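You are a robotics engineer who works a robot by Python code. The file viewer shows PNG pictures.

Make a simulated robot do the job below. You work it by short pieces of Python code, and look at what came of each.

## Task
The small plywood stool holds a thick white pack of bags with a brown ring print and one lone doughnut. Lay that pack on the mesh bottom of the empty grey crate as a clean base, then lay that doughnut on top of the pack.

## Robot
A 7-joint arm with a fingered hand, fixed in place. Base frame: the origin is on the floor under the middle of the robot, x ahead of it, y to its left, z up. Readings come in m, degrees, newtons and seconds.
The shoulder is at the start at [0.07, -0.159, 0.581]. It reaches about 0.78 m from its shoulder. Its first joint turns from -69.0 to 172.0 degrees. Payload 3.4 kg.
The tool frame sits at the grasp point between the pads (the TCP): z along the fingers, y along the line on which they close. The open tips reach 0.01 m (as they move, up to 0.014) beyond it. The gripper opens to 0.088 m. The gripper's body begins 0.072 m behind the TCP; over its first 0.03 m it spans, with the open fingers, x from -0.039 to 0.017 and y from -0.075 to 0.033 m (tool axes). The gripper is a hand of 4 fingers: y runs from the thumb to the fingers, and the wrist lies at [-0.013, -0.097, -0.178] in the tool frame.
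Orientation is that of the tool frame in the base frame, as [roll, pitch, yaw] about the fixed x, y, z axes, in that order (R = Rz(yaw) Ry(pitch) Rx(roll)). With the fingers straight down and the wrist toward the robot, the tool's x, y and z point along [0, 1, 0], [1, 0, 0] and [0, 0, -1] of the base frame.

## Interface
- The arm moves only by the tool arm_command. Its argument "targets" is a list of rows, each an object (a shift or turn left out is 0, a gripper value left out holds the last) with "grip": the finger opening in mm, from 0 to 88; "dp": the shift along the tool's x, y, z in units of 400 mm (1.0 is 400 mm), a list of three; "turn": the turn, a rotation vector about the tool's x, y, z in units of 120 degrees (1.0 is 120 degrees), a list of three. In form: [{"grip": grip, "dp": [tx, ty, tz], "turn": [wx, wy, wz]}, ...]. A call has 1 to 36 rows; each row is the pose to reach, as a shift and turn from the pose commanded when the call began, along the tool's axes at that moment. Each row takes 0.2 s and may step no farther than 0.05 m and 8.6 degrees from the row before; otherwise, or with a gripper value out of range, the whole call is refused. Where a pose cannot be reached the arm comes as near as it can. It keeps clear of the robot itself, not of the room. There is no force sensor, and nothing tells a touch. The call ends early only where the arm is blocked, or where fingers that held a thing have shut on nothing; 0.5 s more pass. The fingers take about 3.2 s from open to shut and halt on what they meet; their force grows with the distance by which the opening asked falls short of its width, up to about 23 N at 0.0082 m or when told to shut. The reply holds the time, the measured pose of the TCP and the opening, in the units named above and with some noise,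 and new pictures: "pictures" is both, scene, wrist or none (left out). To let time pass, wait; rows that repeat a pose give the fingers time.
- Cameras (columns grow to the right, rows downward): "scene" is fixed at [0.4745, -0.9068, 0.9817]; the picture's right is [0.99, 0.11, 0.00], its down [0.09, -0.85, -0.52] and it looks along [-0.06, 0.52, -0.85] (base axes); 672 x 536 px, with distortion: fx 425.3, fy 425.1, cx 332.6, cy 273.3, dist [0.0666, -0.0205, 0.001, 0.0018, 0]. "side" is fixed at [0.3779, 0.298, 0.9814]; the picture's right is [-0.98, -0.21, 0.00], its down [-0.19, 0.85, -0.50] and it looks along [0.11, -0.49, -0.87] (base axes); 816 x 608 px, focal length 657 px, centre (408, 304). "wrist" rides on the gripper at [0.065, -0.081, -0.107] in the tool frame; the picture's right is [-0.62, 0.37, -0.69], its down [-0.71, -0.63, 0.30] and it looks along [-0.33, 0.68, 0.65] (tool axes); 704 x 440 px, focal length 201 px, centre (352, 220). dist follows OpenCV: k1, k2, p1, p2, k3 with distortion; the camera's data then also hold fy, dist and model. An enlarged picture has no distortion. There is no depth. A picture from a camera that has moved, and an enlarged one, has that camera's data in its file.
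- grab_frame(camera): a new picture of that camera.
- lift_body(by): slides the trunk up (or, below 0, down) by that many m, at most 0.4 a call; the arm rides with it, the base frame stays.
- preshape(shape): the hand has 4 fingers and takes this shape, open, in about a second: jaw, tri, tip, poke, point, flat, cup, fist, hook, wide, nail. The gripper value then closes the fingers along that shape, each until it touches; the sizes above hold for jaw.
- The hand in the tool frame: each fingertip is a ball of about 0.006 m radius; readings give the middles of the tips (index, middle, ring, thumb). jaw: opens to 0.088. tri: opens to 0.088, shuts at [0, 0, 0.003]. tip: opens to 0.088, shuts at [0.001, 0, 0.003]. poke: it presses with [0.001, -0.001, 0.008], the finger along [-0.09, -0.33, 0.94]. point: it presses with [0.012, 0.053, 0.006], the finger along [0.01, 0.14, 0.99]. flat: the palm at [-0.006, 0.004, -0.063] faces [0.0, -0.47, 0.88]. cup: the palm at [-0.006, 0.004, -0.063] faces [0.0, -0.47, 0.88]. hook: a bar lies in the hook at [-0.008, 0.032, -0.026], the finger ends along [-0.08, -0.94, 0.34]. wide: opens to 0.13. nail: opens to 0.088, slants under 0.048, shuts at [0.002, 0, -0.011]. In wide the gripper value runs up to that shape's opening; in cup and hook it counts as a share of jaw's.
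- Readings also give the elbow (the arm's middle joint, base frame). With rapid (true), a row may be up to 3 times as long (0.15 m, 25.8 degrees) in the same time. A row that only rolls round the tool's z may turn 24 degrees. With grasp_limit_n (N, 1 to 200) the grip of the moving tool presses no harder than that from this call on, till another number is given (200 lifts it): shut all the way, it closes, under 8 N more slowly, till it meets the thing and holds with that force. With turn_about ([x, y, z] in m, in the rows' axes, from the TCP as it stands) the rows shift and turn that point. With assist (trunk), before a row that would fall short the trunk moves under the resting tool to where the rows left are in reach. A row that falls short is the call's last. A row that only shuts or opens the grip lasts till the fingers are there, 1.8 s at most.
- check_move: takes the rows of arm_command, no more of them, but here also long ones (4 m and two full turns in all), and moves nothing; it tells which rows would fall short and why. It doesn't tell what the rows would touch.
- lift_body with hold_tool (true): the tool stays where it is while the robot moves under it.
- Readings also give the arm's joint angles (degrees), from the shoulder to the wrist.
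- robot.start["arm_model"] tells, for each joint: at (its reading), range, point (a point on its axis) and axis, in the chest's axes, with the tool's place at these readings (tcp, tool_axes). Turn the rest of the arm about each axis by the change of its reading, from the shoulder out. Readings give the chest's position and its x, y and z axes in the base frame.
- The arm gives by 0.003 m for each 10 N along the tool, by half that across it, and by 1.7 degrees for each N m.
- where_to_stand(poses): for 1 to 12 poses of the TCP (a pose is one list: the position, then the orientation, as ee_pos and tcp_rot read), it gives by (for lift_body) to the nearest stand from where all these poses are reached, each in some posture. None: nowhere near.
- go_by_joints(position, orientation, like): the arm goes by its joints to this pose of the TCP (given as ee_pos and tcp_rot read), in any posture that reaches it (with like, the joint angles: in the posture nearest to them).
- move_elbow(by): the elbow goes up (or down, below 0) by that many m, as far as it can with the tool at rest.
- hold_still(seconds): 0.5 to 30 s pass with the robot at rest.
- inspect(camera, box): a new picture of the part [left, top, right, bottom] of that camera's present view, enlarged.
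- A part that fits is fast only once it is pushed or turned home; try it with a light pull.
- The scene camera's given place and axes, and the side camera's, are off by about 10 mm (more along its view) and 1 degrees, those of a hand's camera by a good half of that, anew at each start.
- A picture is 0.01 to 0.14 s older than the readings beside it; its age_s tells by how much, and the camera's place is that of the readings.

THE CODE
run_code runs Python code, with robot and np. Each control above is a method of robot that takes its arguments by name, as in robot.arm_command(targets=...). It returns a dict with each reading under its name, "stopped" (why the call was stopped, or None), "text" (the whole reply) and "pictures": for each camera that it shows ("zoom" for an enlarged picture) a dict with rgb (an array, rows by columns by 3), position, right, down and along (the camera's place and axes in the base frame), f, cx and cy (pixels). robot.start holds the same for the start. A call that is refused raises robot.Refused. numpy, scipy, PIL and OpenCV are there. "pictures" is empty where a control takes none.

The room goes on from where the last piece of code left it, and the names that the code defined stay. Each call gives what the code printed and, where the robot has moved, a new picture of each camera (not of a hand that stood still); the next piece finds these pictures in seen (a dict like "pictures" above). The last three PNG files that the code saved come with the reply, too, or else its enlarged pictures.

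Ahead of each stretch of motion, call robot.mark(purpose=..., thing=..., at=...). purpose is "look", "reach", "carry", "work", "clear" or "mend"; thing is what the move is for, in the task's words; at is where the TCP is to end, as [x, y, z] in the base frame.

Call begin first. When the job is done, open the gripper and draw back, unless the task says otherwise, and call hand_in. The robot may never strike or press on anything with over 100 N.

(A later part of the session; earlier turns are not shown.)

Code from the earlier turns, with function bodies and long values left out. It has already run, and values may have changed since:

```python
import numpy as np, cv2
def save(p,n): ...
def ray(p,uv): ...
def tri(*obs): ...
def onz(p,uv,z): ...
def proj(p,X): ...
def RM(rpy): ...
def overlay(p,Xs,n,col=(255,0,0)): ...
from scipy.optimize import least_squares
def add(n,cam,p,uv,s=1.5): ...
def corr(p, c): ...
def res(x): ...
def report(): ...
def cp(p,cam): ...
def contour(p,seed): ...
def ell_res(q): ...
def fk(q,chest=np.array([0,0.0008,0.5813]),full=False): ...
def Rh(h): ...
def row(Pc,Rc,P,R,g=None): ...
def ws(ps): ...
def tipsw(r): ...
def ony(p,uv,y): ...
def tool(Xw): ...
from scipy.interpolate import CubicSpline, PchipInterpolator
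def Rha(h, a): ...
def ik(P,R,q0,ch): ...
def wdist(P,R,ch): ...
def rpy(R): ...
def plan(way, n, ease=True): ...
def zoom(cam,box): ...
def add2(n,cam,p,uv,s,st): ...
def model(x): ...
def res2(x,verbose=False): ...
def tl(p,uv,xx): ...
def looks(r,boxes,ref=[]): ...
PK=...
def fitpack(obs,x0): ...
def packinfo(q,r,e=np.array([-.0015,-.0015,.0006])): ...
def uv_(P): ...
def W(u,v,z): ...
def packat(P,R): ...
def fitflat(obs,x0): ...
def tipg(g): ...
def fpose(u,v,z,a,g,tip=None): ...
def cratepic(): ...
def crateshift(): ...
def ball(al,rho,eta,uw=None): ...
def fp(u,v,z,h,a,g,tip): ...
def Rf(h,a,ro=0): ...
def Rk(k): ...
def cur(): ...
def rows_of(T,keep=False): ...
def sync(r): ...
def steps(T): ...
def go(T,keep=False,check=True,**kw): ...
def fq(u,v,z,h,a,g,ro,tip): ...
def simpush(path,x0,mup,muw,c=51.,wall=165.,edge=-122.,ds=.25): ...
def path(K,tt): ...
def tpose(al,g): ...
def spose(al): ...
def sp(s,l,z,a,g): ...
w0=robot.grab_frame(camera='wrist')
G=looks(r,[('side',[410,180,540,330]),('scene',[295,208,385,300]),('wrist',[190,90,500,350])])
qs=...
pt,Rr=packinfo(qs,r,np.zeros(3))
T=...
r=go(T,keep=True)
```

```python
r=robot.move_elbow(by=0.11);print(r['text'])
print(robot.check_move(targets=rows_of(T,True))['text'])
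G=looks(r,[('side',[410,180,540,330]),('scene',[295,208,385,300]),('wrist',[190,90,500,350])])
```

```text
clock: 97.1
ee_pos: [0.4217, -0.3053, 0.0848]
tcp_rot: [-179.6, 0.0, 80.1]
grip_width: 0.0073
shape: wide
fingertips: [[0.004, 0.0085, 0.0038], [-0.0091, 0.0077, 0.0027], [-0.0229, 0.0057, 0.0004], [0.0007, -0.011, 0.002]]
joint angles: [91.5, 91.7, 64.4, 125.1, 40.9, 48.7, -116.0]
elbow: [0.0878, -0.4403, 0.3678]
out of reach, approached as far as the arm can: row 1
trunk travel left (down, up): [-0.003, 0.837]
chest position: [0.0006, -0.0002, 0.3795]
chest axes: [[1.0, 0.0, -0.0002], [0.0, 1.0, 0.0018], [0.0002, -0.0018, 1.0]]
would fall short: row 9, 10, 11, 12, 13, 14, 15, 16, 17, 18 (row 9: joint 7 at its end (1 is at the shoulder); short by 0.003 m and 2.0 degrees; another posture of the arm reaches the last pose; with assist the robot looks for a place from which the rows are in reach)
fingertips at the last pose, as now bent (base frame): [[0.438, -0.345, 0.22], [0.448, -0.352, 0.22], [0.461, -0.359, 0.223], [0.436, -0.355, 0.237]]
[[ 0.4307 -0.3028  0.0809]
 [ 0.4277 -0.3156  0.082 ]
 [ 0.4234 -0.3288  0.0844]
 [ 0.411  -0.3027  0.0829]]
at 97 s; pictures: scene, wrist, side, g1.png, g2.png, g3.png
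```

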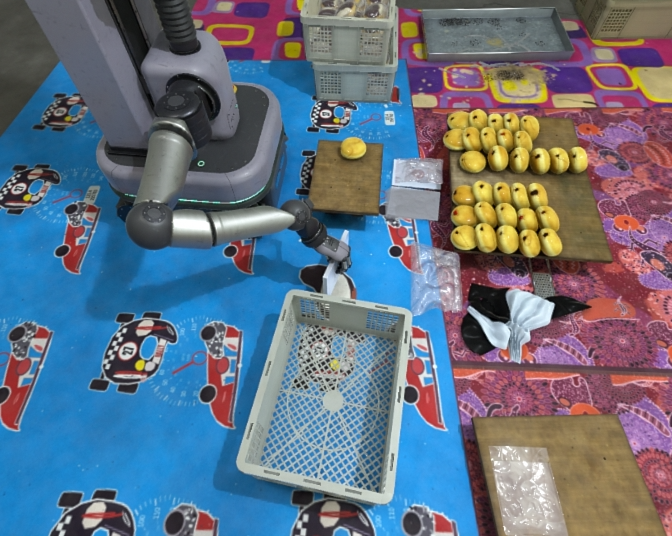

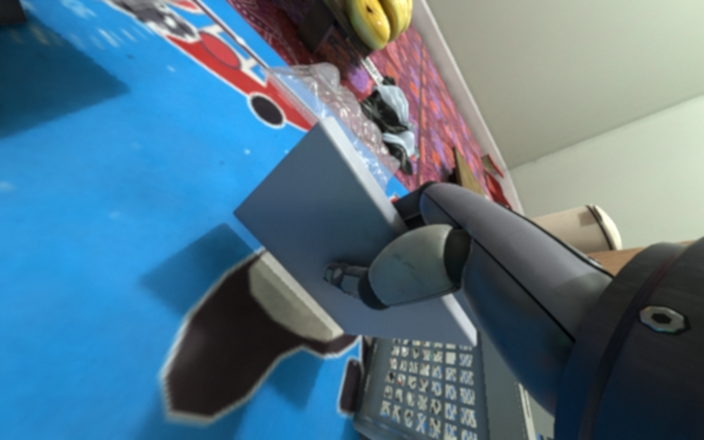

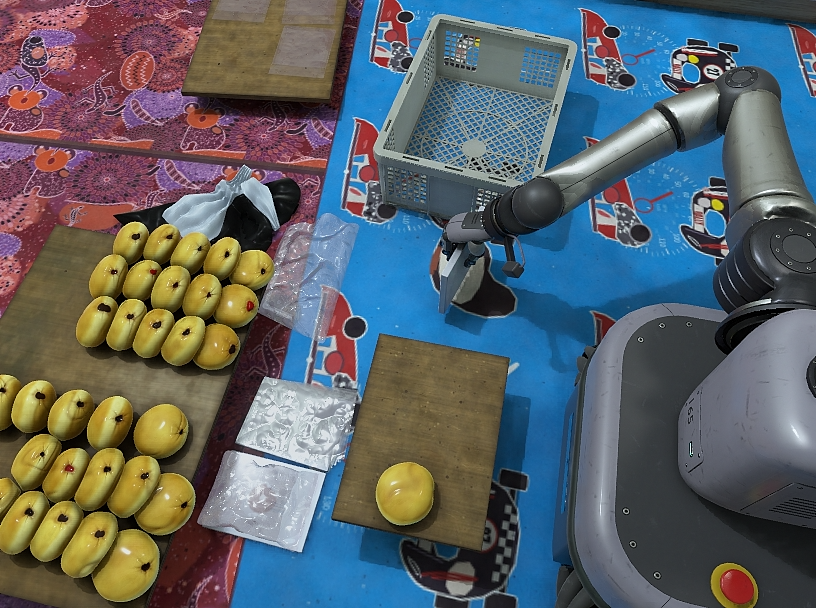

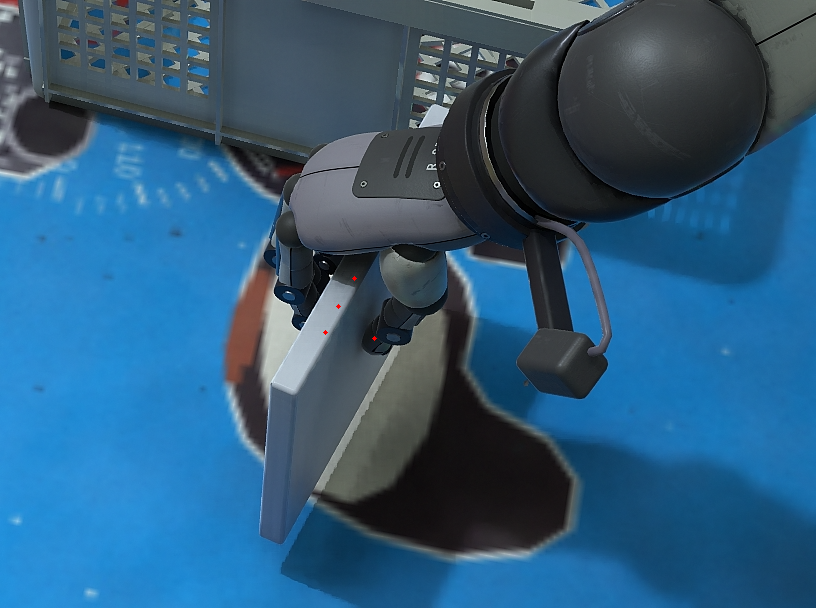

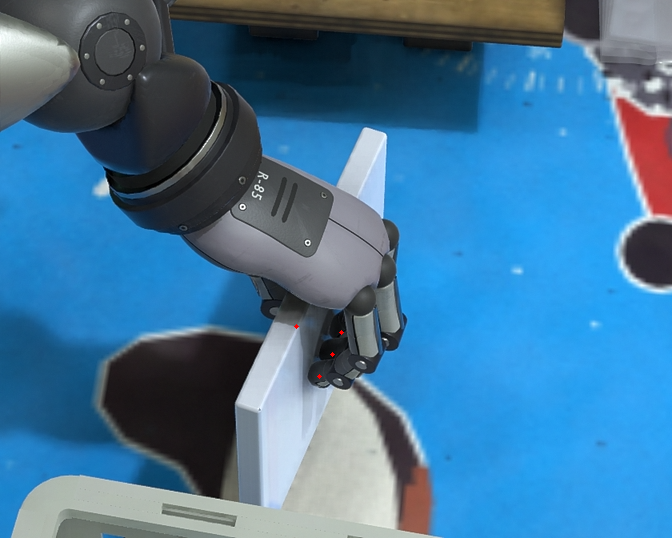

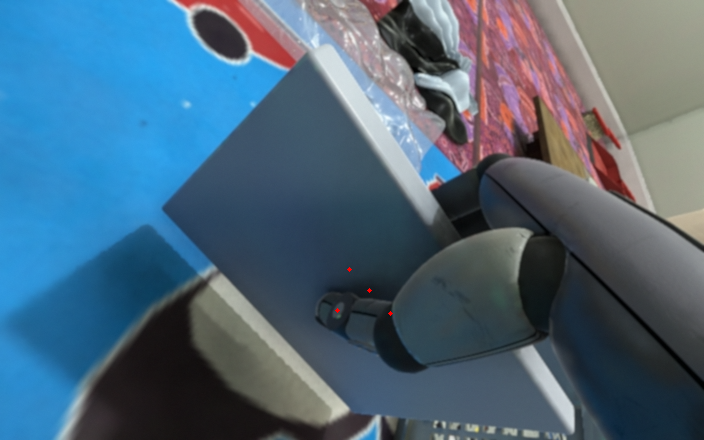

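```python
def P7(p,h,a): return np.r_[p,h,a,3,0]
endA=[P7(W(.04,-.03,.23),88,55),P7(W(0,-.03,.06),88,45)]
cands={
'tilt first':[P7([.425,-.305,.14],-10,25),P7([.43,-.32,.23],-10,55),P7([.43,-.42,.24],40,58)]+endA,
'tilt first low':[P7([.43,-.305,.10],-10,45),P7([.43,-.32,.23],20,55),P7([.43,-.42,.24],55,58)]+endA,
'cw a bit':[P7([.425,-.305,.14],-25,25),P7([.43,-.32,.23],-20,55),P7([.43,-.42,.24],35,58)]+endA,
'cw more':[P7([.425,-.305,.14],-45,20),P7([.43,-.32,.23],-40,55),P7([.42,-.40,.24],25,58)]+endA,
'h-96':[P7([.425,-.305,.14],-30,15),P7([.43,-.33,.23],-60,35),P7(W(.10,-.02,.23),-91,35),P7(W(.09,-.02,.06),-91,35)],
'h-6':[P7([.425,-.305,.14],-10,15),P7([.41,-.34,.23],-5,35),P7(W(.055,-.08,.23),-1,32),P7(W(.055,-.08,.06),-1,32)],
}
for k,v in cands.items(): print(k,'->',robot.check_move(targets=rows_of(v,True))['text'].split('\n')[0])
```

```text
tilt first -> would fall short: row 3, 4, 5 (row 3: joint 7 at its end (1 is at the shoulder); short by 0.07 m and 37.0 degrees; another posture of the arm reaches the last pose; with assist the robot looks for a place from which the rows are in reach)
tilt first low -> would fall short: row 2, 3, 4, 5 (row 2: joint 7 at its end (1 is at the shoulder); short by 0.027 m and 7.0 degrees; another posture of the arm reaches the last pose; with assist the robot looks for a place from which the rows are in reach)
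cw a bit -> would fall short: row 3, 4, 5 (row 3: joint 6, 7 at its end (1 is at the shoulder); short by 0.059 m and 34.0 degrees; another posture of the arm reaches the last pose; with assist the robot looks for a place from which the rows are in reach)
cw more -> would fall short: row 3, 4, 5 (row 3: joint 6, 7 at its end (1 is at the shoulder); short by 0.03 m and 25.0 degrees; another posture of the arm reaches the last pose; with assist the robot looks for a place from which the rows are in reach)
h-96 -> every row is in reach
h-6 -> would fall short: row 3, 4 (row 3: joint 7 at its end (1 is at the shoulder); short by 0.118 m and 3.0 degrees; another posture of the arm reaches the last pose; with assist the robot looks for a place from which the rows are in reach)
at 97 s; pictures: scene, wrist, side
```

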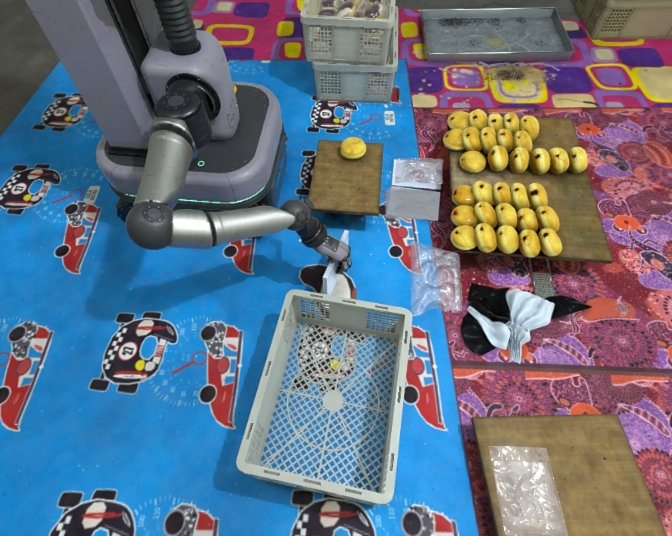

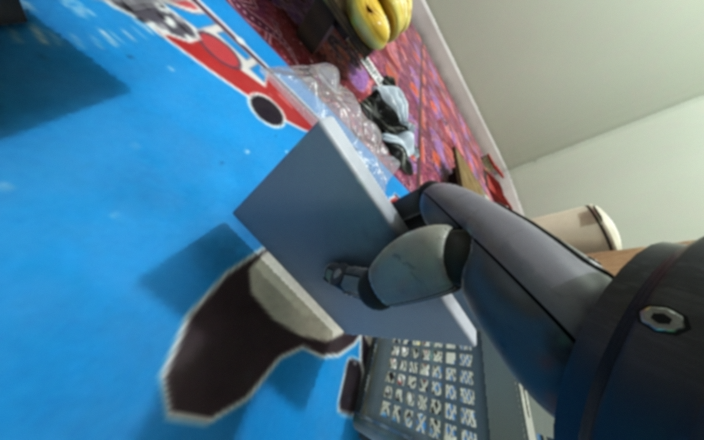

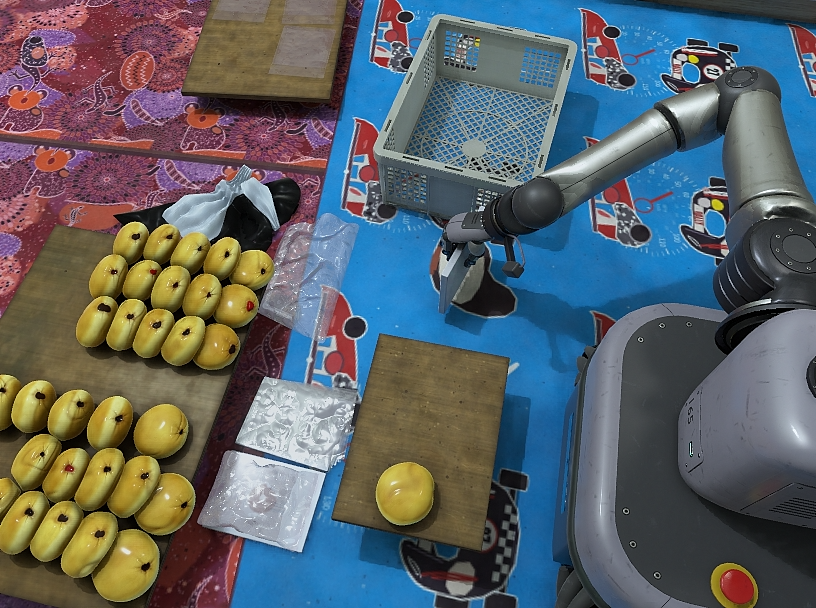

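```python
UF=.122;V0=-.028;ZC=.007
T=path([P7([.422,-.305,.108],-15,4),P7([.425,-.315,.19],-46,25),P7([.428,-.39,.243],-75,41),P7(W(.105,V0,.228),-92,40),P7(W(.09,V0,.165),-94,35),P7(W(.0915,V0,.09),-94,33),P7(W(.0915,V0,.076),-94,33)],[3,9,15,21,25,30,32])
ok=True
for k in T:
    R=Rk(k);c=np.array([uv_(k[:3]+R@(pt+Rr@np.array(PK[n]))) for n in 'abcdABCD'])
    e=np.vstack([c[i]*(1-t)+c[j]*t for i in range(8) for j in range(i) for t in np.linspace(0,1,9)])
    d=np.hypot(np.maximum(0,np.abs(e[:,0]-.167)-.009),np.maximum(0,e[:,2]-.145)).min()
    ins=e[(e[:,0]<.16)&(e[:,2]<.15)]
    print(uv_(k[:3]),round(d,3),ins[:,1].min().round(3) if len(ins) else '',round(wdist(k[:3],R,.38),3))
    ok&=d>.015
if ok:
    robot.mark(purpose='carry',thing='white pack of bags',at=list(map(float,W(.0915,V0,.063))))
    r=go(T,keep=True)
    G=looks(r,[('side',[380,80,560,240]),('scene',[275,275,405,385]),('wrist',[120,60,520,400])])
```

```text
[ 0.2985 -0.0542  0.0932] 0.045  0.313
[ 0.2985 -0.0543  0.0999] 0.045  0.312
[ 0.2985 -0.0543  0.108 ] 0.046  0.313
[ 0.2982 -0.0541  0.1186] 0.046  0.316
[ 0.2973 -0.0536  0.1322] 0.047  0.322
[ 0.2959 -0.0529  0.1474] 0.049  0.332
[ 0.294 -0.052  0.163] 0.053  0.345
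[ 0.2916 -0.0511  0.1777] 0.059  0.359
[ 0.2889 -0.0503  0.19  ] 0.065  0.372
[ 0.2835 -0.0491  0.2014] 0.071  0.385
[ 0.2737 -0.0474  0.2133] 0.075  0.401
[ 0.2607 -0.0454  0.2245] 0.077  0.418
[ 0.2458 -0.0432  0.234 ] 0.078  0.433
[ 0.23   -0.0411  0.2406] 0.077  0.447
[ 0.2146 -0.0394  0.243 ] 0.073  0.456
[ 0.1971 -0.0375  0.2425] 0.065  0.465
[ 0.1757 -0.0353  0.2411] 0.056  0.476
[ 0.1532 -0.0329  0.2389] 0.046  0.488
[ 0.1321 -0.0307  0.2359] 0.038  0.5
[ 0.1152 -0.029   0.2323] 0.034  0.51
[ 0.105 -0.028  0.228] 0.034  0.516
[ 0.0993 -0.0277  0.2185] 0.03  0.516
[ 0.0945 -0.0277  0.2019] 0.023 0.004 0.515
[ 0.0912 -0.0279  0.1826] 0.022 -0.108 0.512
[ 0.09  -0.028  0.165] 0.024 -0.108 0.51
[ 0.0902 -0.028   0.1488] 0.025 -0.108 0.509
[ 0.0905 -0.028   0.1319] 0.025 -0.108 0.509
[ 0.091  -0.028   0.1156] 0.024 -0.108 0.509
[ 0.0913 -0.028   0.1011] 0.024 -0.108 0.51
[ 0.0915 -0.028   0.09  ] 0.024 -0.108 0.512
[ 0.0915 -0.028   0.0819] 0.024 -0.108 0.513
[ 0.0915 -0.028   0.076 ] 0.024 -0.108 0.514
max step (np.float64(0.0228), np.float64(7.3))
clock: 104.0
ee_pos: [0.4265, -0.5133, 0.0712]
tcp_rot: [-146.9, 0.5, -3.7]
grip_width: 0.0048
shape: wide
fingertips: [[0.0053, 0.0078, 0.0043], [-0.0098, 0.0085, 0.004], [-0.0232, 0.0079, 0.0003], [-0.0007, -0.0116, 0.0029]]
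joint angles: [92.7, 77.4, 64.3, 63.6, 96.9, 69.3, -100.7]
elbow: [0.1568, -0.4234, 0.3709]
joints allow a turn about the tool's z of: [40.0, -50.0]
trunk travel left (down, up): [-0.003, 0.837]
chest position: [0.0007, -0.0004, 0.3794]
chest axes: [[1.0, 0.0, -0.0005], [0.0, 1.0, 0.0023], [0.0005, -0.0023, 1.0]]
[[ 0.4315 -0.5178  0.0633]
 [ 0.4163 -0.5176  0.0633]
 [ 0.4029 -0.5182  0.0668]
 [ 0.4266 -0.502   0.0751]]
at 104 s; pictures: scene, wrist, side, g1.png, g2.png, g3.png
```

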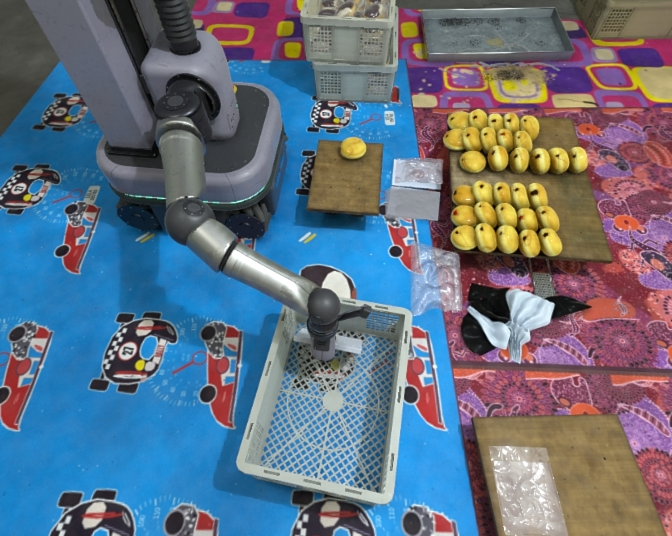

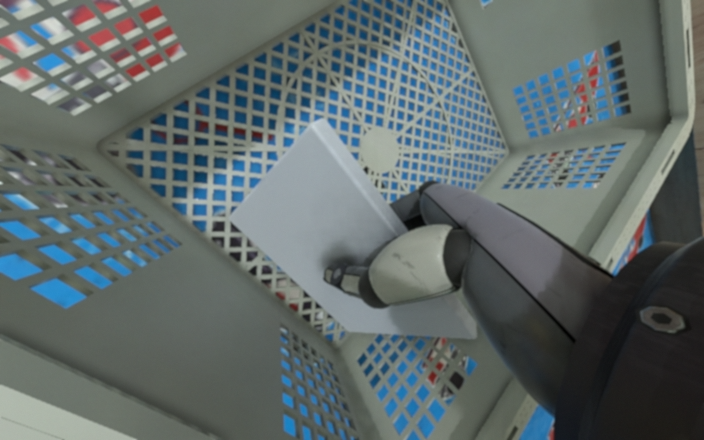

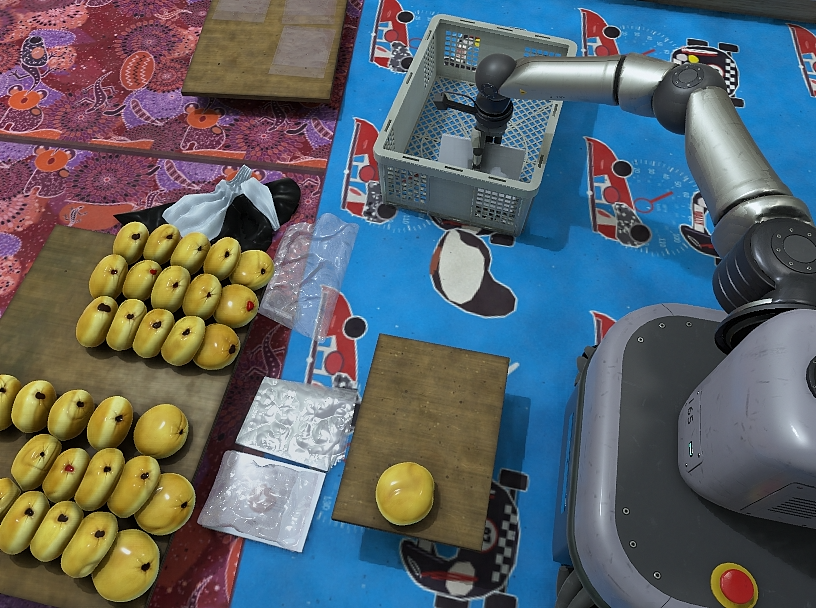

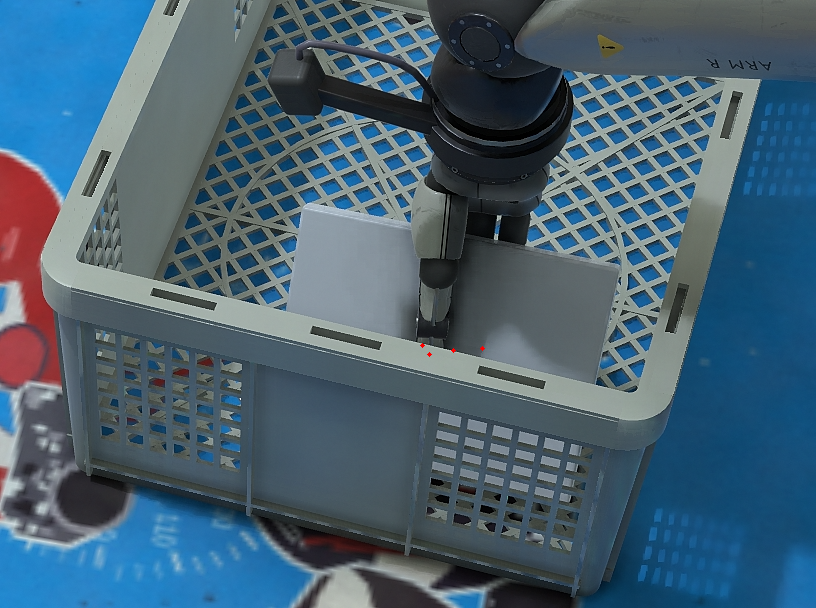

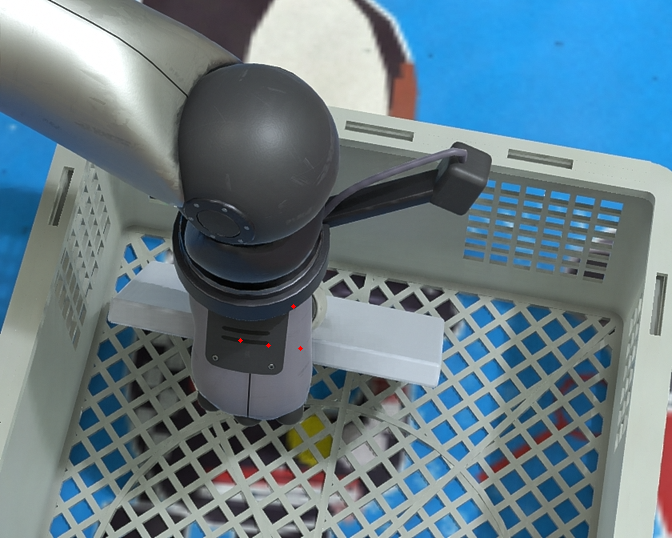

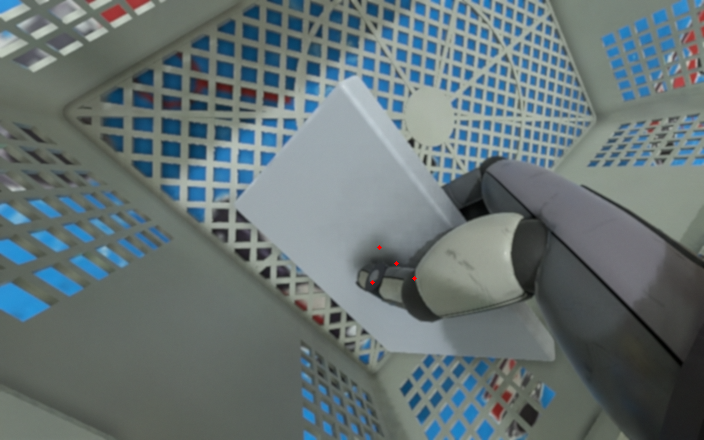

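```python
qs=fitpack([(G[0],{'C':(302,207),'B':(618,270)},1),(G[1],{'c':(441,364),'C':(438,387),'b':(110,301),'B':(108,321),'d':(444,319),'a':(146,261)},1)],[.425,-.51,.07,-57,0,-5]);pt,Rr=packinfo(qs,r,np.zeros(3))
print({k:uv_(qs[:3]+RM(qs[3:])@np.array(PK[k])) for k in 'abcd'})
qw=fitpack([(G[2],{'C':(340,83),'c':(357,74),'D':(235,204),'A':(388,352),'B':(554,361)},1)],qs);print({k:uv_(qw[:3]+RM(qw[3:])@np.array(PK[k])) for k in 'abcd'})
for z in(0,.007,.014): print(z,[uv_(onz(G[2],u,z)) for u in((430,117),(68,113),(376,372),(596,118))])
```

```text
pack [  0.4232  -0.5028   0.0719 -50.2967   2.4243  -5.2098] res 26.5
tips in pack [[ 0.01   -0.0028 -0.0162]
 [-0.0051 -0.003  -0.0175]
 [-0.0186 -0.0065 -0.017 ]
 [ 0.0032 -0.0019  0.003 ]]
bottom corners {'a': array([ 0.3494, -0.464 ,  0.0273]), 'b': array([ 0.3465, -0.5371,  0.1152]), 'c': array([ 0.4958, -0.5507,  0.1089]), 'd': array([ 0.4987, -0.4776,  0.0209])}
in tool [-0.004  -0.009   0.0051] [[ 0.9991 -0.009   0.0417]
 [ 0.0404 -0.1158 -0.9924]
 [ 0.0138  0.9932 -0.1154]]
{'a': array([ 0.1328, -0.1097,  0.0273]), 'b': array([ 0.0598, -0.1049,  0.1152]), 'c': array([0.062 , 0.045 , 0.1089]), 'd': array([0.135 , 0.0402, 0.0209])}
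pack [  0.4259  -0.5108   0.0672 -56.3881   3.3454  -5.9076] res 1.2
{'a': array([ 0.1207, -0.1066,  0.0207]), 'b': array([ 0.0574, -0.1009,  0.1158]), 'c': array([0.0578, 0.0489, 0.1071]), 'd': array([0.1211, 0.0431, 0.012 ])}
0 [array([-0.0237,  0.0033,  0.    ]), array([0.1582, 0.1311, 0.    ]), array([ 0.1547, -0.1329,  0.    ]), array([-0.2084, -0.1254,  0.    ])]
0.007 [array([-0.0193,  0.0045,  0.007 ]), array([0.1562, 0.1278, 0.007 ]), array([ 0.1527, -0.1269,  0.007 ]), array([-0.1975, -0.1197,  0.007 ])]
0.014 [array([-0.0149,  0.0056,  0.014 ]), array([0.1542, 0.1245, 0.014 ]), array([ 0.1508, -0.1209,  0.014 ]), array([-0.1867, -0.114 ,  0.014 ])]
at 104 s; pictures: none, as the robot has not moved
```

```python
UF=.121;DZ=.0045+.0065
def lp(s,z,a,g,h=-96.): return fq(UF-s,V0,z+DZ,h,a,g,0,tipg(g))
def arc(al,rho): al=np.radians(al);return rho*np.cos(al)+.006*np.sin(al),rho*np.sin(al)-.006*np.cos(al)
c0=cur()
T0=np.array([c0+np.r_[0,0,-d,0,0,0,0] for d in(.002,.005,.0075,.0085)])
K=np.array([T0[-1],lp(*arc(48,.066),33,28,-95),lp(*arc(38,.082),31,38),lp(*arc(25,.095),29,44),lp(*arc(12,.102),27,46),lp(.110,.010,24,50),lp(.126,.0095,19,58),lp(.148,.012,12,70)])
T1=PchipInterpolator([0,4,7,10,13,15,18,22],K,axis=0)(np.arange(1,23));T1[0,5]=12;T1[1,5]=18;T1[2,5]=24
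T=np.vstack([T0,T1]);print([round(wdist(k[:3],Rk(k),.38),3) for k in K]);print(np.array([uv_(k[:3]) for k in K]))
robot.mark(purpose='carry',thing='white pack of bags',at=list(map(float,T[-1,:3])))
r=go(T)
G=looks(r,[('side',[380,80,560,240]),('scene',[275,295,405,405]),('wrist',[120,60,520,440])])
print([uv_(t) for t in tipsw(r)])
```

```text
[np.float64(0.516), np.float64(0.518), np.float64(0.522), np.float64(0.531), np.float64(0.538), np.float64(0.537), np.float64(0.534), np.float64(0.529)]
[[ 0.0915 -0.028   0.0675]
 [ 0.0877 -0.0283  0.0692]
 [ 0.0727 -0.028   0.0719]
 [ 0.0556 -0.028   0.0617]
 [ 0.0446 -0.028   0.042 ]
 [ 0.0383 -0.028   0.0362]
 [ 0.0274 -0.028   0.0347]
 [ 0.0129 -0.028   0.0345]]
max step (np.float64(0.0084), np.float64(1.8))
clock: 109.8
ee_pos: [0.4183, -0.5923, 0.0307]
tcp_rot: [-167.8, 0.6, -5.9]
grip_width: 0.0698
shape: wide
fingertips: [[0.0047, 0.0409, 0.0028], [-0.0087, 0.0409, 0.0033], [-0.0242, 0.0404, 0.0], [-0.0002, -0.0423, 0.0022]]
joint angles: [84.8, 72.3, 61.5, 56.3, 80.2, 59.0, -90.2]
elbow: [0.1774, -0.4201, 0.3568]
joints allow a turn about the tool's z of: [30.0, -50.0]
trunk travel left (down, up): [-0.003, 0.837]
chest position: [0.0006, -0.0003, 0.3794]
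chest axes: [[1.0, 0.0, -0.0003], [0.0, 1.0, 0.0021], [0.0003, -0.0021, 1.0]]
[[ 0.4188 -0.6319  0.0193]
 [ 0.4055 -0.6305  0.0189]
 [ 0.3901 -0.6291  0.0224]
 [ 0.4225 -0.5507  0.0375]]
[array([-0.0269, -0.023 ,  0.0193]), array([-0.0269, -0.0364,  0.0189]), array([-0.0271, -0.0518,  0.0224]), array([ 0.0543, -0.0279,  0.0375])]
at 110 s; pictures: scene, wrist, side, g1.png, g2.png, g3.png
```

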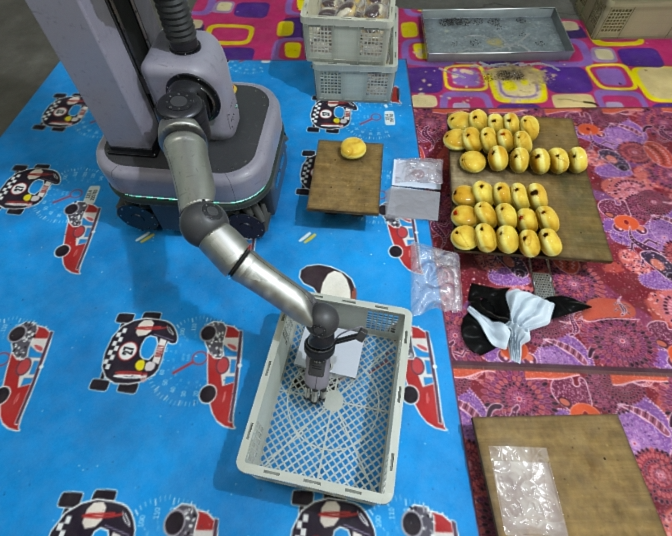

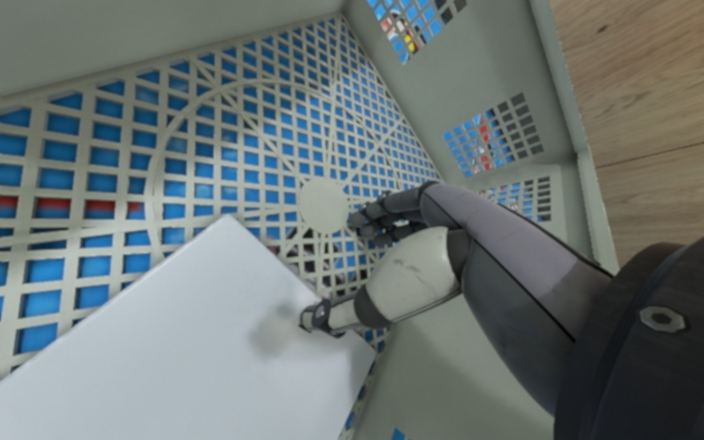

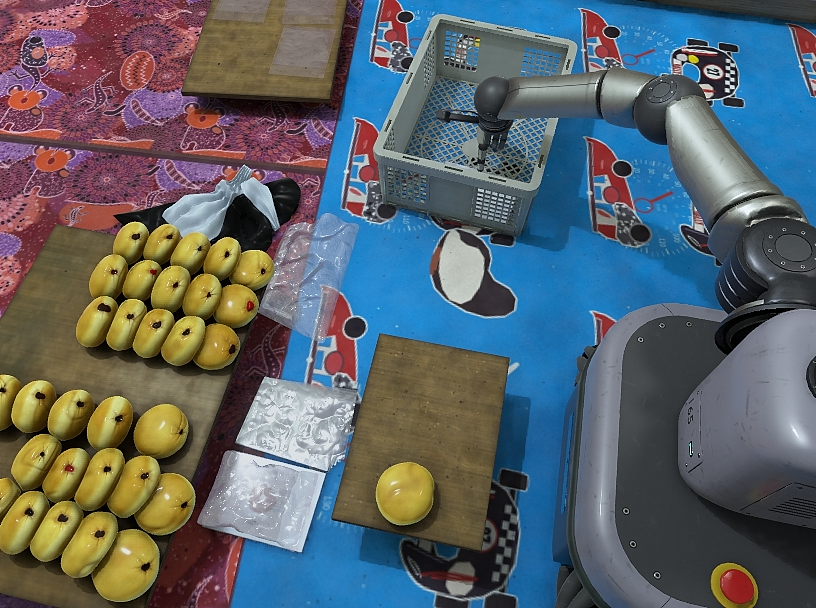

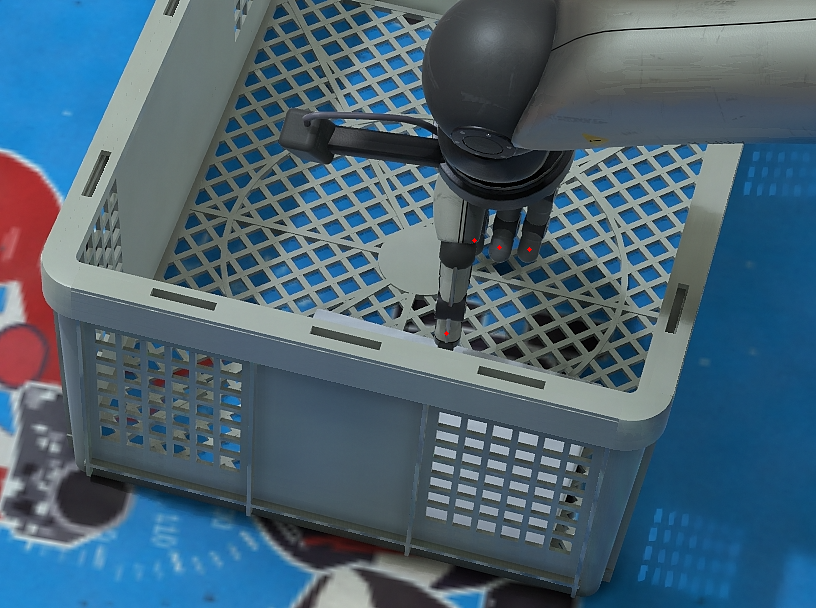

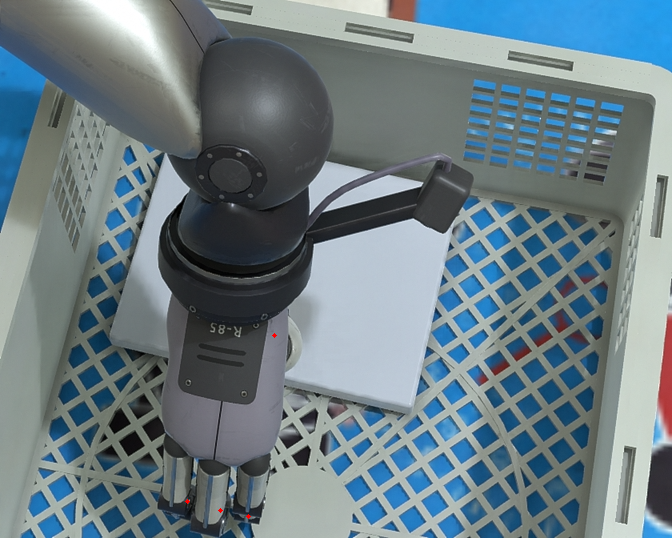

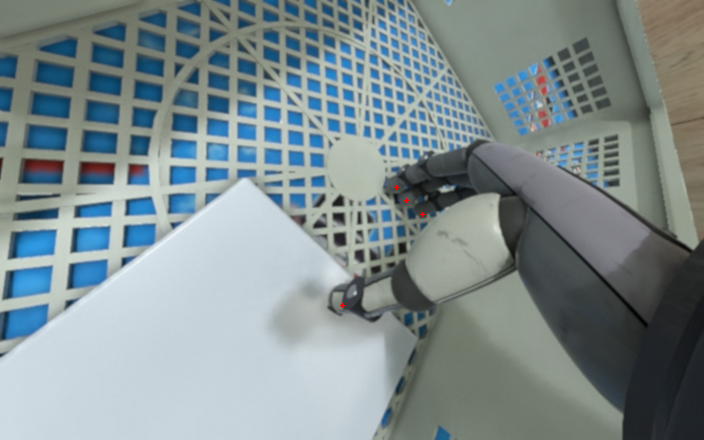

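```python
qs=fitflat([(G[1],{'C':(414,408),'B':(110,340),'A':(164,155)},1),(G[0],{'C':(316,309)},1),(G[2],{'C':(247,177),'B':(418,338)},.5)],[.425,-.51,.013,-6]);print(uv_(qs[:3]));QPK=qs.copy();crateshift()
ax=np.array([0,.602,.798]);e2=np.array([0,.798,-.602]);e1=np.array([1.,0,0]);wc=np.array([-.013,-.097,-.178])
SP=[(*wc,.036),(*(wc+.045*ax),.033),(.067,-.085,-.111,.024),(.04,-.07,-.113,.012),(.045,-.095,-.135,.012),(0,-.056,0,.01),(0,-.04,-.06,.016)]
for d in(.068,.092):
    for t in np.linspace(0,2*np.pi,13)[:-1]: SP.append((*(wc+d*ax+.037*(np.cos(t)*e1+np.sin(t)*e2)),.002))
SP+=[(x_,.06,z_,.009) for x_ in(.005,-.023) for z_ in(0,-.035)]
SP=np.array(SP)
def clear(P,R):
    Q=np.array([uv_(P+R@s[:3]) for s in SP]);dz=np.maximum(0,Q[:,2]-.145);out=[]
    for (u0,u1,v0,v1) in((.159,.176,-.143,.147),(-.212,-.195,-.143,.147),(-.212,.176,-.143,-.125),(-.212,.176,.129,.147)):
        du=np.maximum(0,np.maximum(u0-Q[:,0],Q[:,0]-u1));dv=np.maximum(0,np.maximum(v0-Q[:,1],Q[:,1]-v1))
        out.append(np.sqrt(du**2+dv**2+dz**2)-SP[:,3])
    out=np.min(out,0);return out.min(),int(out.argmin())
for (u,v) in((.095,-.03),(.088,-.026),(.085,-.02)):
    res_=[]
    for h in range(-150,61,5):
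        for a in(0,5):
            for ro in(-10,0,10,20):
                R=Rf(h,a,ro);P=W(u,v,.036);c,i=clear(P,R);w=wdist(P,R,.38)
                if w<.538: res_.append((round(c,3),h,a,ro,round(w,3),i))
    print(u,v)
    for a in(0,5):
        for ro in(-10,0,10,20): print('  ',[tuple(map(float,x_)) for x_ in sorted([x_ for x_ in res_ if x_[2]==a and x_[3]==ro],reverse=True)[:3]])
```

```text
pack [ 0.4225 -0.5091  0.0078 -5.9125] res 14.1
[ 0.0957 -0.0323  0.0078]
crate shift (u,v) [array([-0.0173,  0.0019]), array([-0.0188,  0.0022])]
0.095 -0.03
   [(-0.002, -50.0, 0.0, -10.0, 0.438, 17.0), (-0.002, -55.0, 0.0, -10.0, 0.442, 16.0), (-0.002, -60.0, 0.0, -10.0, 0.445, 16.0)]
   [(-0.002, -125.0, 0.0, 0.0, 0.507, 17.0), (-0.002, -130.0, 0.0, 0.0, 0.516, 16.0), (-0.002, -135.0, 0.0, 0.0, 0.524, 16.0)]
   [(-0.004, -65.0, 0.0, 10.0, 0.429, 2.0), (-0.004, -70.0, 0.0, 10.0, 0.429, 2.0), (-0.004, -130.0, 0.0, 10.0, 0.488, 1.0)]
   [(-0.003, -5.0, 0.0, 20.0, 0.519, 2.0), (-0.004, 0.0, 0.0, 20.0, 0.529, 2.0), (-0.004, -10.0, 0.0, 20.0, 0.509, 1.0)]
   [(-0.002, -120.0, 5.0, -10.0, 0.529, 16.0), (-0.002, -125.0, 5.0, -10.0, 0.536, 16.0), (-0.003, -115.0, 5.0, -10.0, 0.522, 2.0)]
   [(-0.002, -55.0, 5.0, 0.0, 0.447, 2.0), (-0.002, -120.0, 5.0, 0.0, 0.498, 16.0), (-0.002, -125.0, 5.0, 0.0, 0.505, 16.0)]
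   [(0.003, -5.0, 5.0, 10.0, 0.501, 2.0), (0.0, 0.0, 5.0, 10.0, 0.509, 2.0), (-0.001, 5.0, 5.0, 10.0, 0.517, 2.0)]
   [(0.009, -10.0, 5.0, 20.0, 0.518, 2.0), (0.008, -5.0, 5.0, 20.0, 0.528, 2.0), (0.007, 0.0, 5.0, 20.0, 0.537, 2.0)]
0.088 -0.026
   [(-0.002, -120.0, 0.0, -10.0, 0.536, 15.0), (-0.006, -115.0, 0.0, -10.0, 0.527, 2.0), (-0.008, -55.0, 0.0, -10.0, 0.448, 3.0)]
   [(-0.002, -125.0, 0.0, 0.0, 0.514, 15.0), (-0.002, -130.0, 0.0, 0.0, 0.522, 15.0), (-0.002, -135.0, 0.0, 0.0, 0.53, 15.0)]
   [(-0.003, -10.0, 0.0, 10.0, 0.493, 2.0), (-0.004, -125.0, 0.0, 10.0, 0.487, 1.0), (-0.004, -130.0, 0.0, 10.0, 0.495, 1.0)]
   [(-0.001, -5.0, 0.0, 20.0, 0.527, 2.0), (-0.001, -10.0, 0.0, 20.0, 0.517, 1.0), (-0.002, 0.0, 0.0, 20.0, 0.537, 2.0)]
   [(0.002, -120.0, 5.0, -10.0, 0.536, 16.0), (-0.001, -115.0, 5.0, -10.0, 0.529, 16.0), (-0.005, -110.0, 5.0, -10.0, 0.522, 2.0)]
   [(0.0, -135.0, 5.0, 0.0, 0.525, 15.0), (0.0, -140.0, 5.0, 0.0, 0.532, 15.0), (-0.002, -115.0, 5.0, 0.0, 0.498, 16.0)]
   [(0.006, -5.0, 5.0, 10.0, 0.509, 2.0), (0.004, -10.0, 5.0, 10.0, 0.502, 2.0), (0.003, 0.0, 5.0, 10.0, 0.517, 2.0)]
   [(0.012, -10.0, 5.0, 20.0, 0.526, 2.0), (0.01, -5.0, 5.0, 20.0, 0.535, 2.0), (0.008, -15.0, 5.0, 20.0, 0.517, 1.0)]
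0.085 -0.02
   [(-0.003, -115.0, 0.0, -10.0, 0.534, 2.0), (-0.011, -55.0, 0.0, -10.0, 0.454, 3.0), (-0.012, -20.0, 0.0, -10.0, 0.451, 3.0)]
   [(-0.002, -120.0, 0.0, 0.0, 0.512, 15.0), (-0.002, -125.0, 0.0, 0.0, 0.52, 15.0), (-0.002, -130.0, 0.0, 0.0, 0.528, 15.0)]
   [(0.001, -10.0, 0.0, 10.0, 0.499, 2.0), (-0.001, -5.0, 0.0, 10.0, 0.507, 2.0), (-0.004, 0.0, 0.0, 10.0, 0.515, 2.0)]
   [(0.004, -10.0, 0.0, 20.0, 0.522, 1.0), (0.003, -5.0, 0.0, 20.0, 0.532, 2.0), (0.0, -15.0, 0.0, 20.0, 0.512, 1.0)]
   [(0.002, -115.0, 5.0, -10.0, 0.535, 16.0), (-0.002, -110.0, 5.0, -10.0, 0.528, 2.0), (-0.011, -25.0, 5.0, -10.0, 0.459, 3.0)]
   [(0.0, -130.0, 5.0, 0.0, 0.525, 15.0), (0.0, -135.0, 5.0, 0.0, 0.531, 15.0), (-0.001, -125.0, 5.0, 0.0, 0.518, 16.0)]
   [(0.011, -5.0, 5.0, 10.0, 0.515, 2.0), (0.008, 0.0, 5.0, 10.0, 0.522, 2.0), (0.006, -10.0, 5.0, 10.0, 0.507, 2.0)]
   [(0.016, -10.0, 5.0, 20.0, 0.532, 2.0), (0.013, -15.0, 5.0, 20.0, 0.523, 1.0), (0.01, -20.0, 5.0, 20.0, 0.514, 1.0)]
at 110 s; pictures: 288_zoom.png
```

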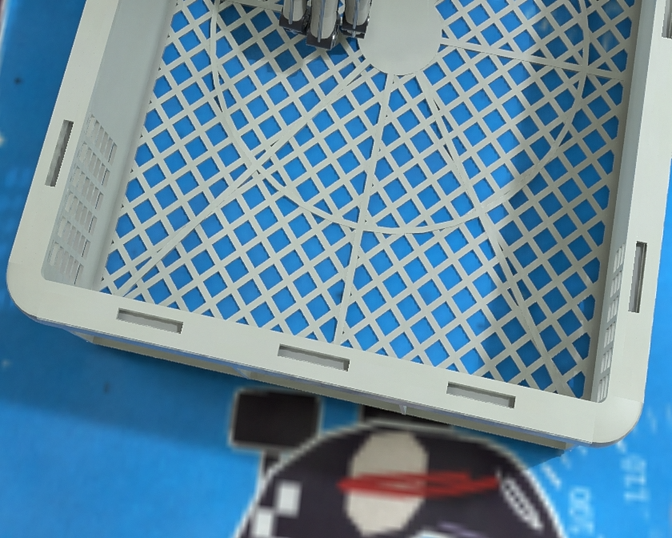

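```python
print([uv_(onz(G[1],u,.019)) for u in((414,408),(110,340),(164,155))],[uv_(onz(G[2],u,.019)) for u in((247,177),(418,338))],uv_(onz(G[0],(316,309),.019)))
for (u,v) in((.095,-.03),(.09,-.028)):
    print(u,v)
    for a in(12,15,18,22):
        res_=[]
        for h in range(-140,30,5):
            R=Rf(h,a,0);P=W(u,v,.043);c,i=min(clear(P+[0,0,dz],R) for dz in(0,.02));w=wdist(P,R,.38)
            if w<.538: res_.append((round(c,3),h,round(w,3),i))
        print('  ',a,[tuple(map(float,x_)) for x_ in sorted(res_,reverse=True)[:3]],[(x_[1],float(x_[0])) for x_ in res_ if x_[1] in(-120,-110,-100,-80,-60,-40,-20)])
d1=cp(zoom('side',[360,445,455,540]),'side');save(d1,'k1.png')
d2=cp(zoom('scene',[325,125,385,172]),'scene');save(d2,'k2.png')
```

```text
[array([0.0389, 0.043 , 0.019 ]), array([ 0.042 , -0.1069,  0.019 ]), array([ 0.1426, -0.105 ,  0.019 ])] [array([0.0355, 0.0437, 0.019 ]), array([ 0.0398, -0.1025,  0.019 ])] [0.0429 0.0415 0.019 ]
0.095 -0.03
   12 [(0.005, 10.0, 0.501, 2.0), (0.005, -125.0, 0.501, 27.0), (0.005, -130.0, 0.506, 27.0)] [(-120, 0.004), (-110, 0.001), (-100, -0.001), (-80, 0.0), (-60, 0.001), (-40, 0.002), (-20, 0.0)]
   15 [(0.01, 15.0, 0.509, 2.0), (0.009, -130.0, 0.505, 27.0), (0.009, -135.0, 0.509, 27.0)] [(-120, 0.005), (-110, 0.002), (-100, 0.0), (-80, 0.002), (-60, 0.003), (-40, 0.004), (-20, 0.003)]
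   18 [(0.014, 20.0, 0.516, 2.0), (0.013, -135.0, 0.507, 5.0), (0.013, -140.0, 0.511, 27.0)] [(-120, 0.005), (-110, 0.002), (-100, 0.001), (-80, 0.003), (-60, 0.006), (-40, 0.006), (-20, 0.006)]
   22 [(0.017, -140.0, 0.508, 5.0), (0.015, 25.0, 0.522, 32.0), (0.014, 20.0, 0.52, 2.0)] [(-120, 0.007), (-110, 0.004), (-100, 0.002), (-80, 0.004), (-60, 0.009), (-40, 0.009), (-20, 0.009)]
0.09 -0.028
   12 [(0.01, -125.0, 0.505, 27.0), (0.01, -130.0, 0.51, 27.0), (0.01, -135.0, 0.515, 27.0)] [(-120, 0.009), (-110, 0.006), (-100, 0.004), (-80, 0.0), (-60, 0.0), (-40, 0.0), (-20, 0.0)]
   15 [(0.014, -130.0, 0.509, 27.0), (0.014, -135.0, 0.513, 27.0), (0.014, -140.0, 0.517, 26.0)] [(-120, 0.01), (-110, 0.007), (-100, 0.005), (-80, 0.003), (-60, 0.003), (-40, 0.003), (-20, 0.003)]
   18 [(0.018, -135.0, 0.512, 5.0), (0.018, -140.0, 0.515, 27.0), (0.015, 20.0, 0.521, 2.0)] [(-120, 0.01), (-110, 0.007), (-100, 0.006), (-80, 0.006), (-60, 0.006), (-40, 0.006), (-20, 0.006)]
   22 [(0.022, -140.0, 0.512, 5.0), (0.02, 25.0, 0.527, 32.0), (0.019, -135.0, 0.51, 5.0)] [(-120, 0.012), (-110, 0.009), (-100, 0.007), (-80, 0.009), (-60, 0.009), (-40, 0.009), (-20, 0.009)]
at 110 s; pictures: k1.png, k2.png
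```

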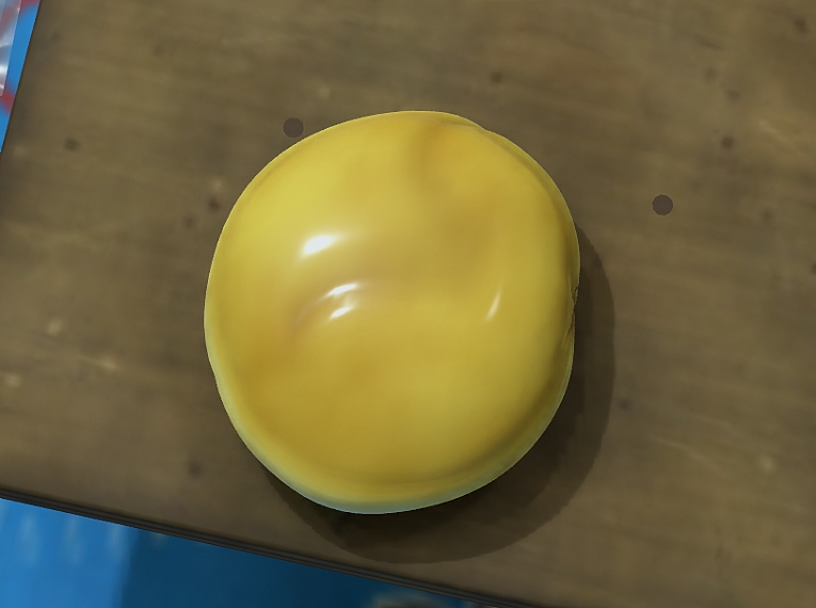

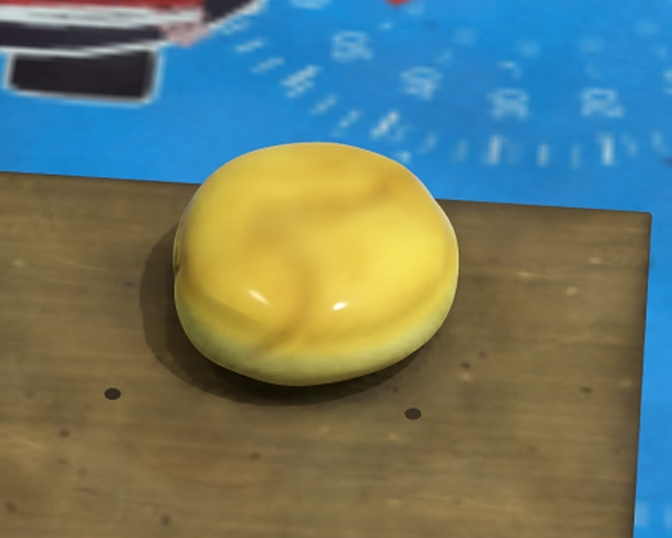

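```python
sil1=[(205,320),(218,240),(255,175),(315,133),(410,111),(490,132),(550,180),(578,260),(574,345),(550,420),(485,483),(375,514),(300,492),(240,432),(216,378)]
sil2=[(173,255),(186,207),(225,162),(275,145),(320,142),(375,153),(420,180),(450,222),(459,258),(448,312),(410,356),(350,380),(295,386),(235,372),(192,338),(176,295)]
th,ph=np.meshgrid(np.linspace(0,2*np.pi,72,endpoint=False),np.linspace(-np.pi/2,np.pi/2,25))
def dshape(q):
    cx,cy,H,R0_,c2,s2,c3,s3,c4,s4,e=q
    Rr_=R0_+c2*np.cos(2*th)+s2*np.sin(2*th)+c3*np.cos(3*th)+s3*np.sin(3*th)+c4*np.cos(4*th)+s4*np.sin(4*th)
    rr=Rr_*np.abs(np.cos(ph))**e;z=.1003+H/2+H/2*np.sign(np.sin(ph))*np.abs(np.sin(ph))**e
    return np.c_[(cx+rr*np.cos(th)).ravel(),(cy+rr*np.sin(th)).ravel(),z.ravel()]
def dfit(views,q0):
    def f(q):
        Pn=dshape(q);r_=[]
        for p,uvs,w in views:
            v=Pn-p['position'];zz=v@p['along'];uv=np.c_[p['cx']+p['f']*(v@p['right'])/zz,p['cy']+p['f']*(v@p['down'])/zz].astype(np.float32)
            hull=cv2.convexHull(uv);r_+=[cv2.pointPolygonTest(hull,(float(a),float(b)),True)*zz.mean()/p['f']*1000*w for a,b in uvs]
        return np.r_[r_,q[4:10]*300,(q[10]-.8)*5]
    s=least_squares(f,q0,x_scale=[.001]*10+[.05],diff_step=None,jac=lambda q:np.array([(f(q+d)-f(q-d))/(2*d.sum()) for d in np.diag([1e-4]*10+[.01])]).T);print(s.x,np.abs(s.fun).max().round(2));return s.x
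qd=dfit([(d1,sil1,1),(d2,sil2,1)],np.array([.429,.088,.038,.039,0,0,0,0,0,0,.8]))
for h in(-60,-45,-30,-15,0,15,30): d=dshape(qd)@np.array([np.cos(np.radians(h)),np.sin(np.radians(h)),0]);print(h,round(np.ptp(d),4),end='; ')
print()
for a in(15,18):
    print(a,[(h,round(float(min(clear(W(.085,-.027,.043+dz),Rf(h,a))[0] for dz in(0,.02))),3),round(float(wdist(W(.085,-.027,.04),Rf(h,a),.38)),3)) for h in(-135,-125,-115,-105,-10,0,10,15,20,25)])
for hp,hq in((0,15),(-30,-125)):
    v=[P7(W(.03,-.028,.2),-90,12),P7([.43,-.2,.22],-45,10),P7([.429,.088,.17],hp,8),P7([.429,.088,.118],hp,8),P7([.429,.06,.2],hp,10),P7(W(.085,-.027,.21),hq,17),P7(W(.085,-.027,.04),hq,17)]
    print(hp,hq,robot.check_move(targets=rows_of(v,True))['text'].split('\n')[0])
```

```text
[ 0.4297  0.0893  0.034   0.0392 -0.0012  0.0003  0.0005 -0.0002 -0.0002
 -0.0003  0.7859] 0.8
-60 0.0786; -45 0.0782; -30 0.0776; -15 0.0765; 0 0.0757; 15 0.0761; 30 0.0778; 
15 [(-135, 0.019, 0.517), (-125, 0.017, 0.509), (-115, 0.013, 0.502), (-105, 0.011, 0.495), (-10, 0.003, 0.499), (0, 0.006, 0.507), (10, 0.013, 0.514), (15, 0.012, 0.519), (20, 0.01, 0.523), (25, 0.008, 0.527)]
18 [(-135, 0.023, 0.516), (-125, 0.017, 0.51), (-115, 0.014, 0.504), (-105, 0.011, 0.499), (-10, 0.006, 0.507), (0, 0.008, 0.512), (10, 0.013, 0.519), (15, 0.017, 0.522), (20, 0.016, 0.525), (25, 0.014, 0.529)]
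0 15 would fall short: row 6, 7 (row 6: joint 7 at its end (1 is at the shoulder); short by 0.164 m and 5.0 degrees; another posture of the arm reaches the last pose; with assist the robot looks for a place from which the rows are in reach)
-30 -125 every row is in reach
at 110 s; pictures: scene, wrist, side
```

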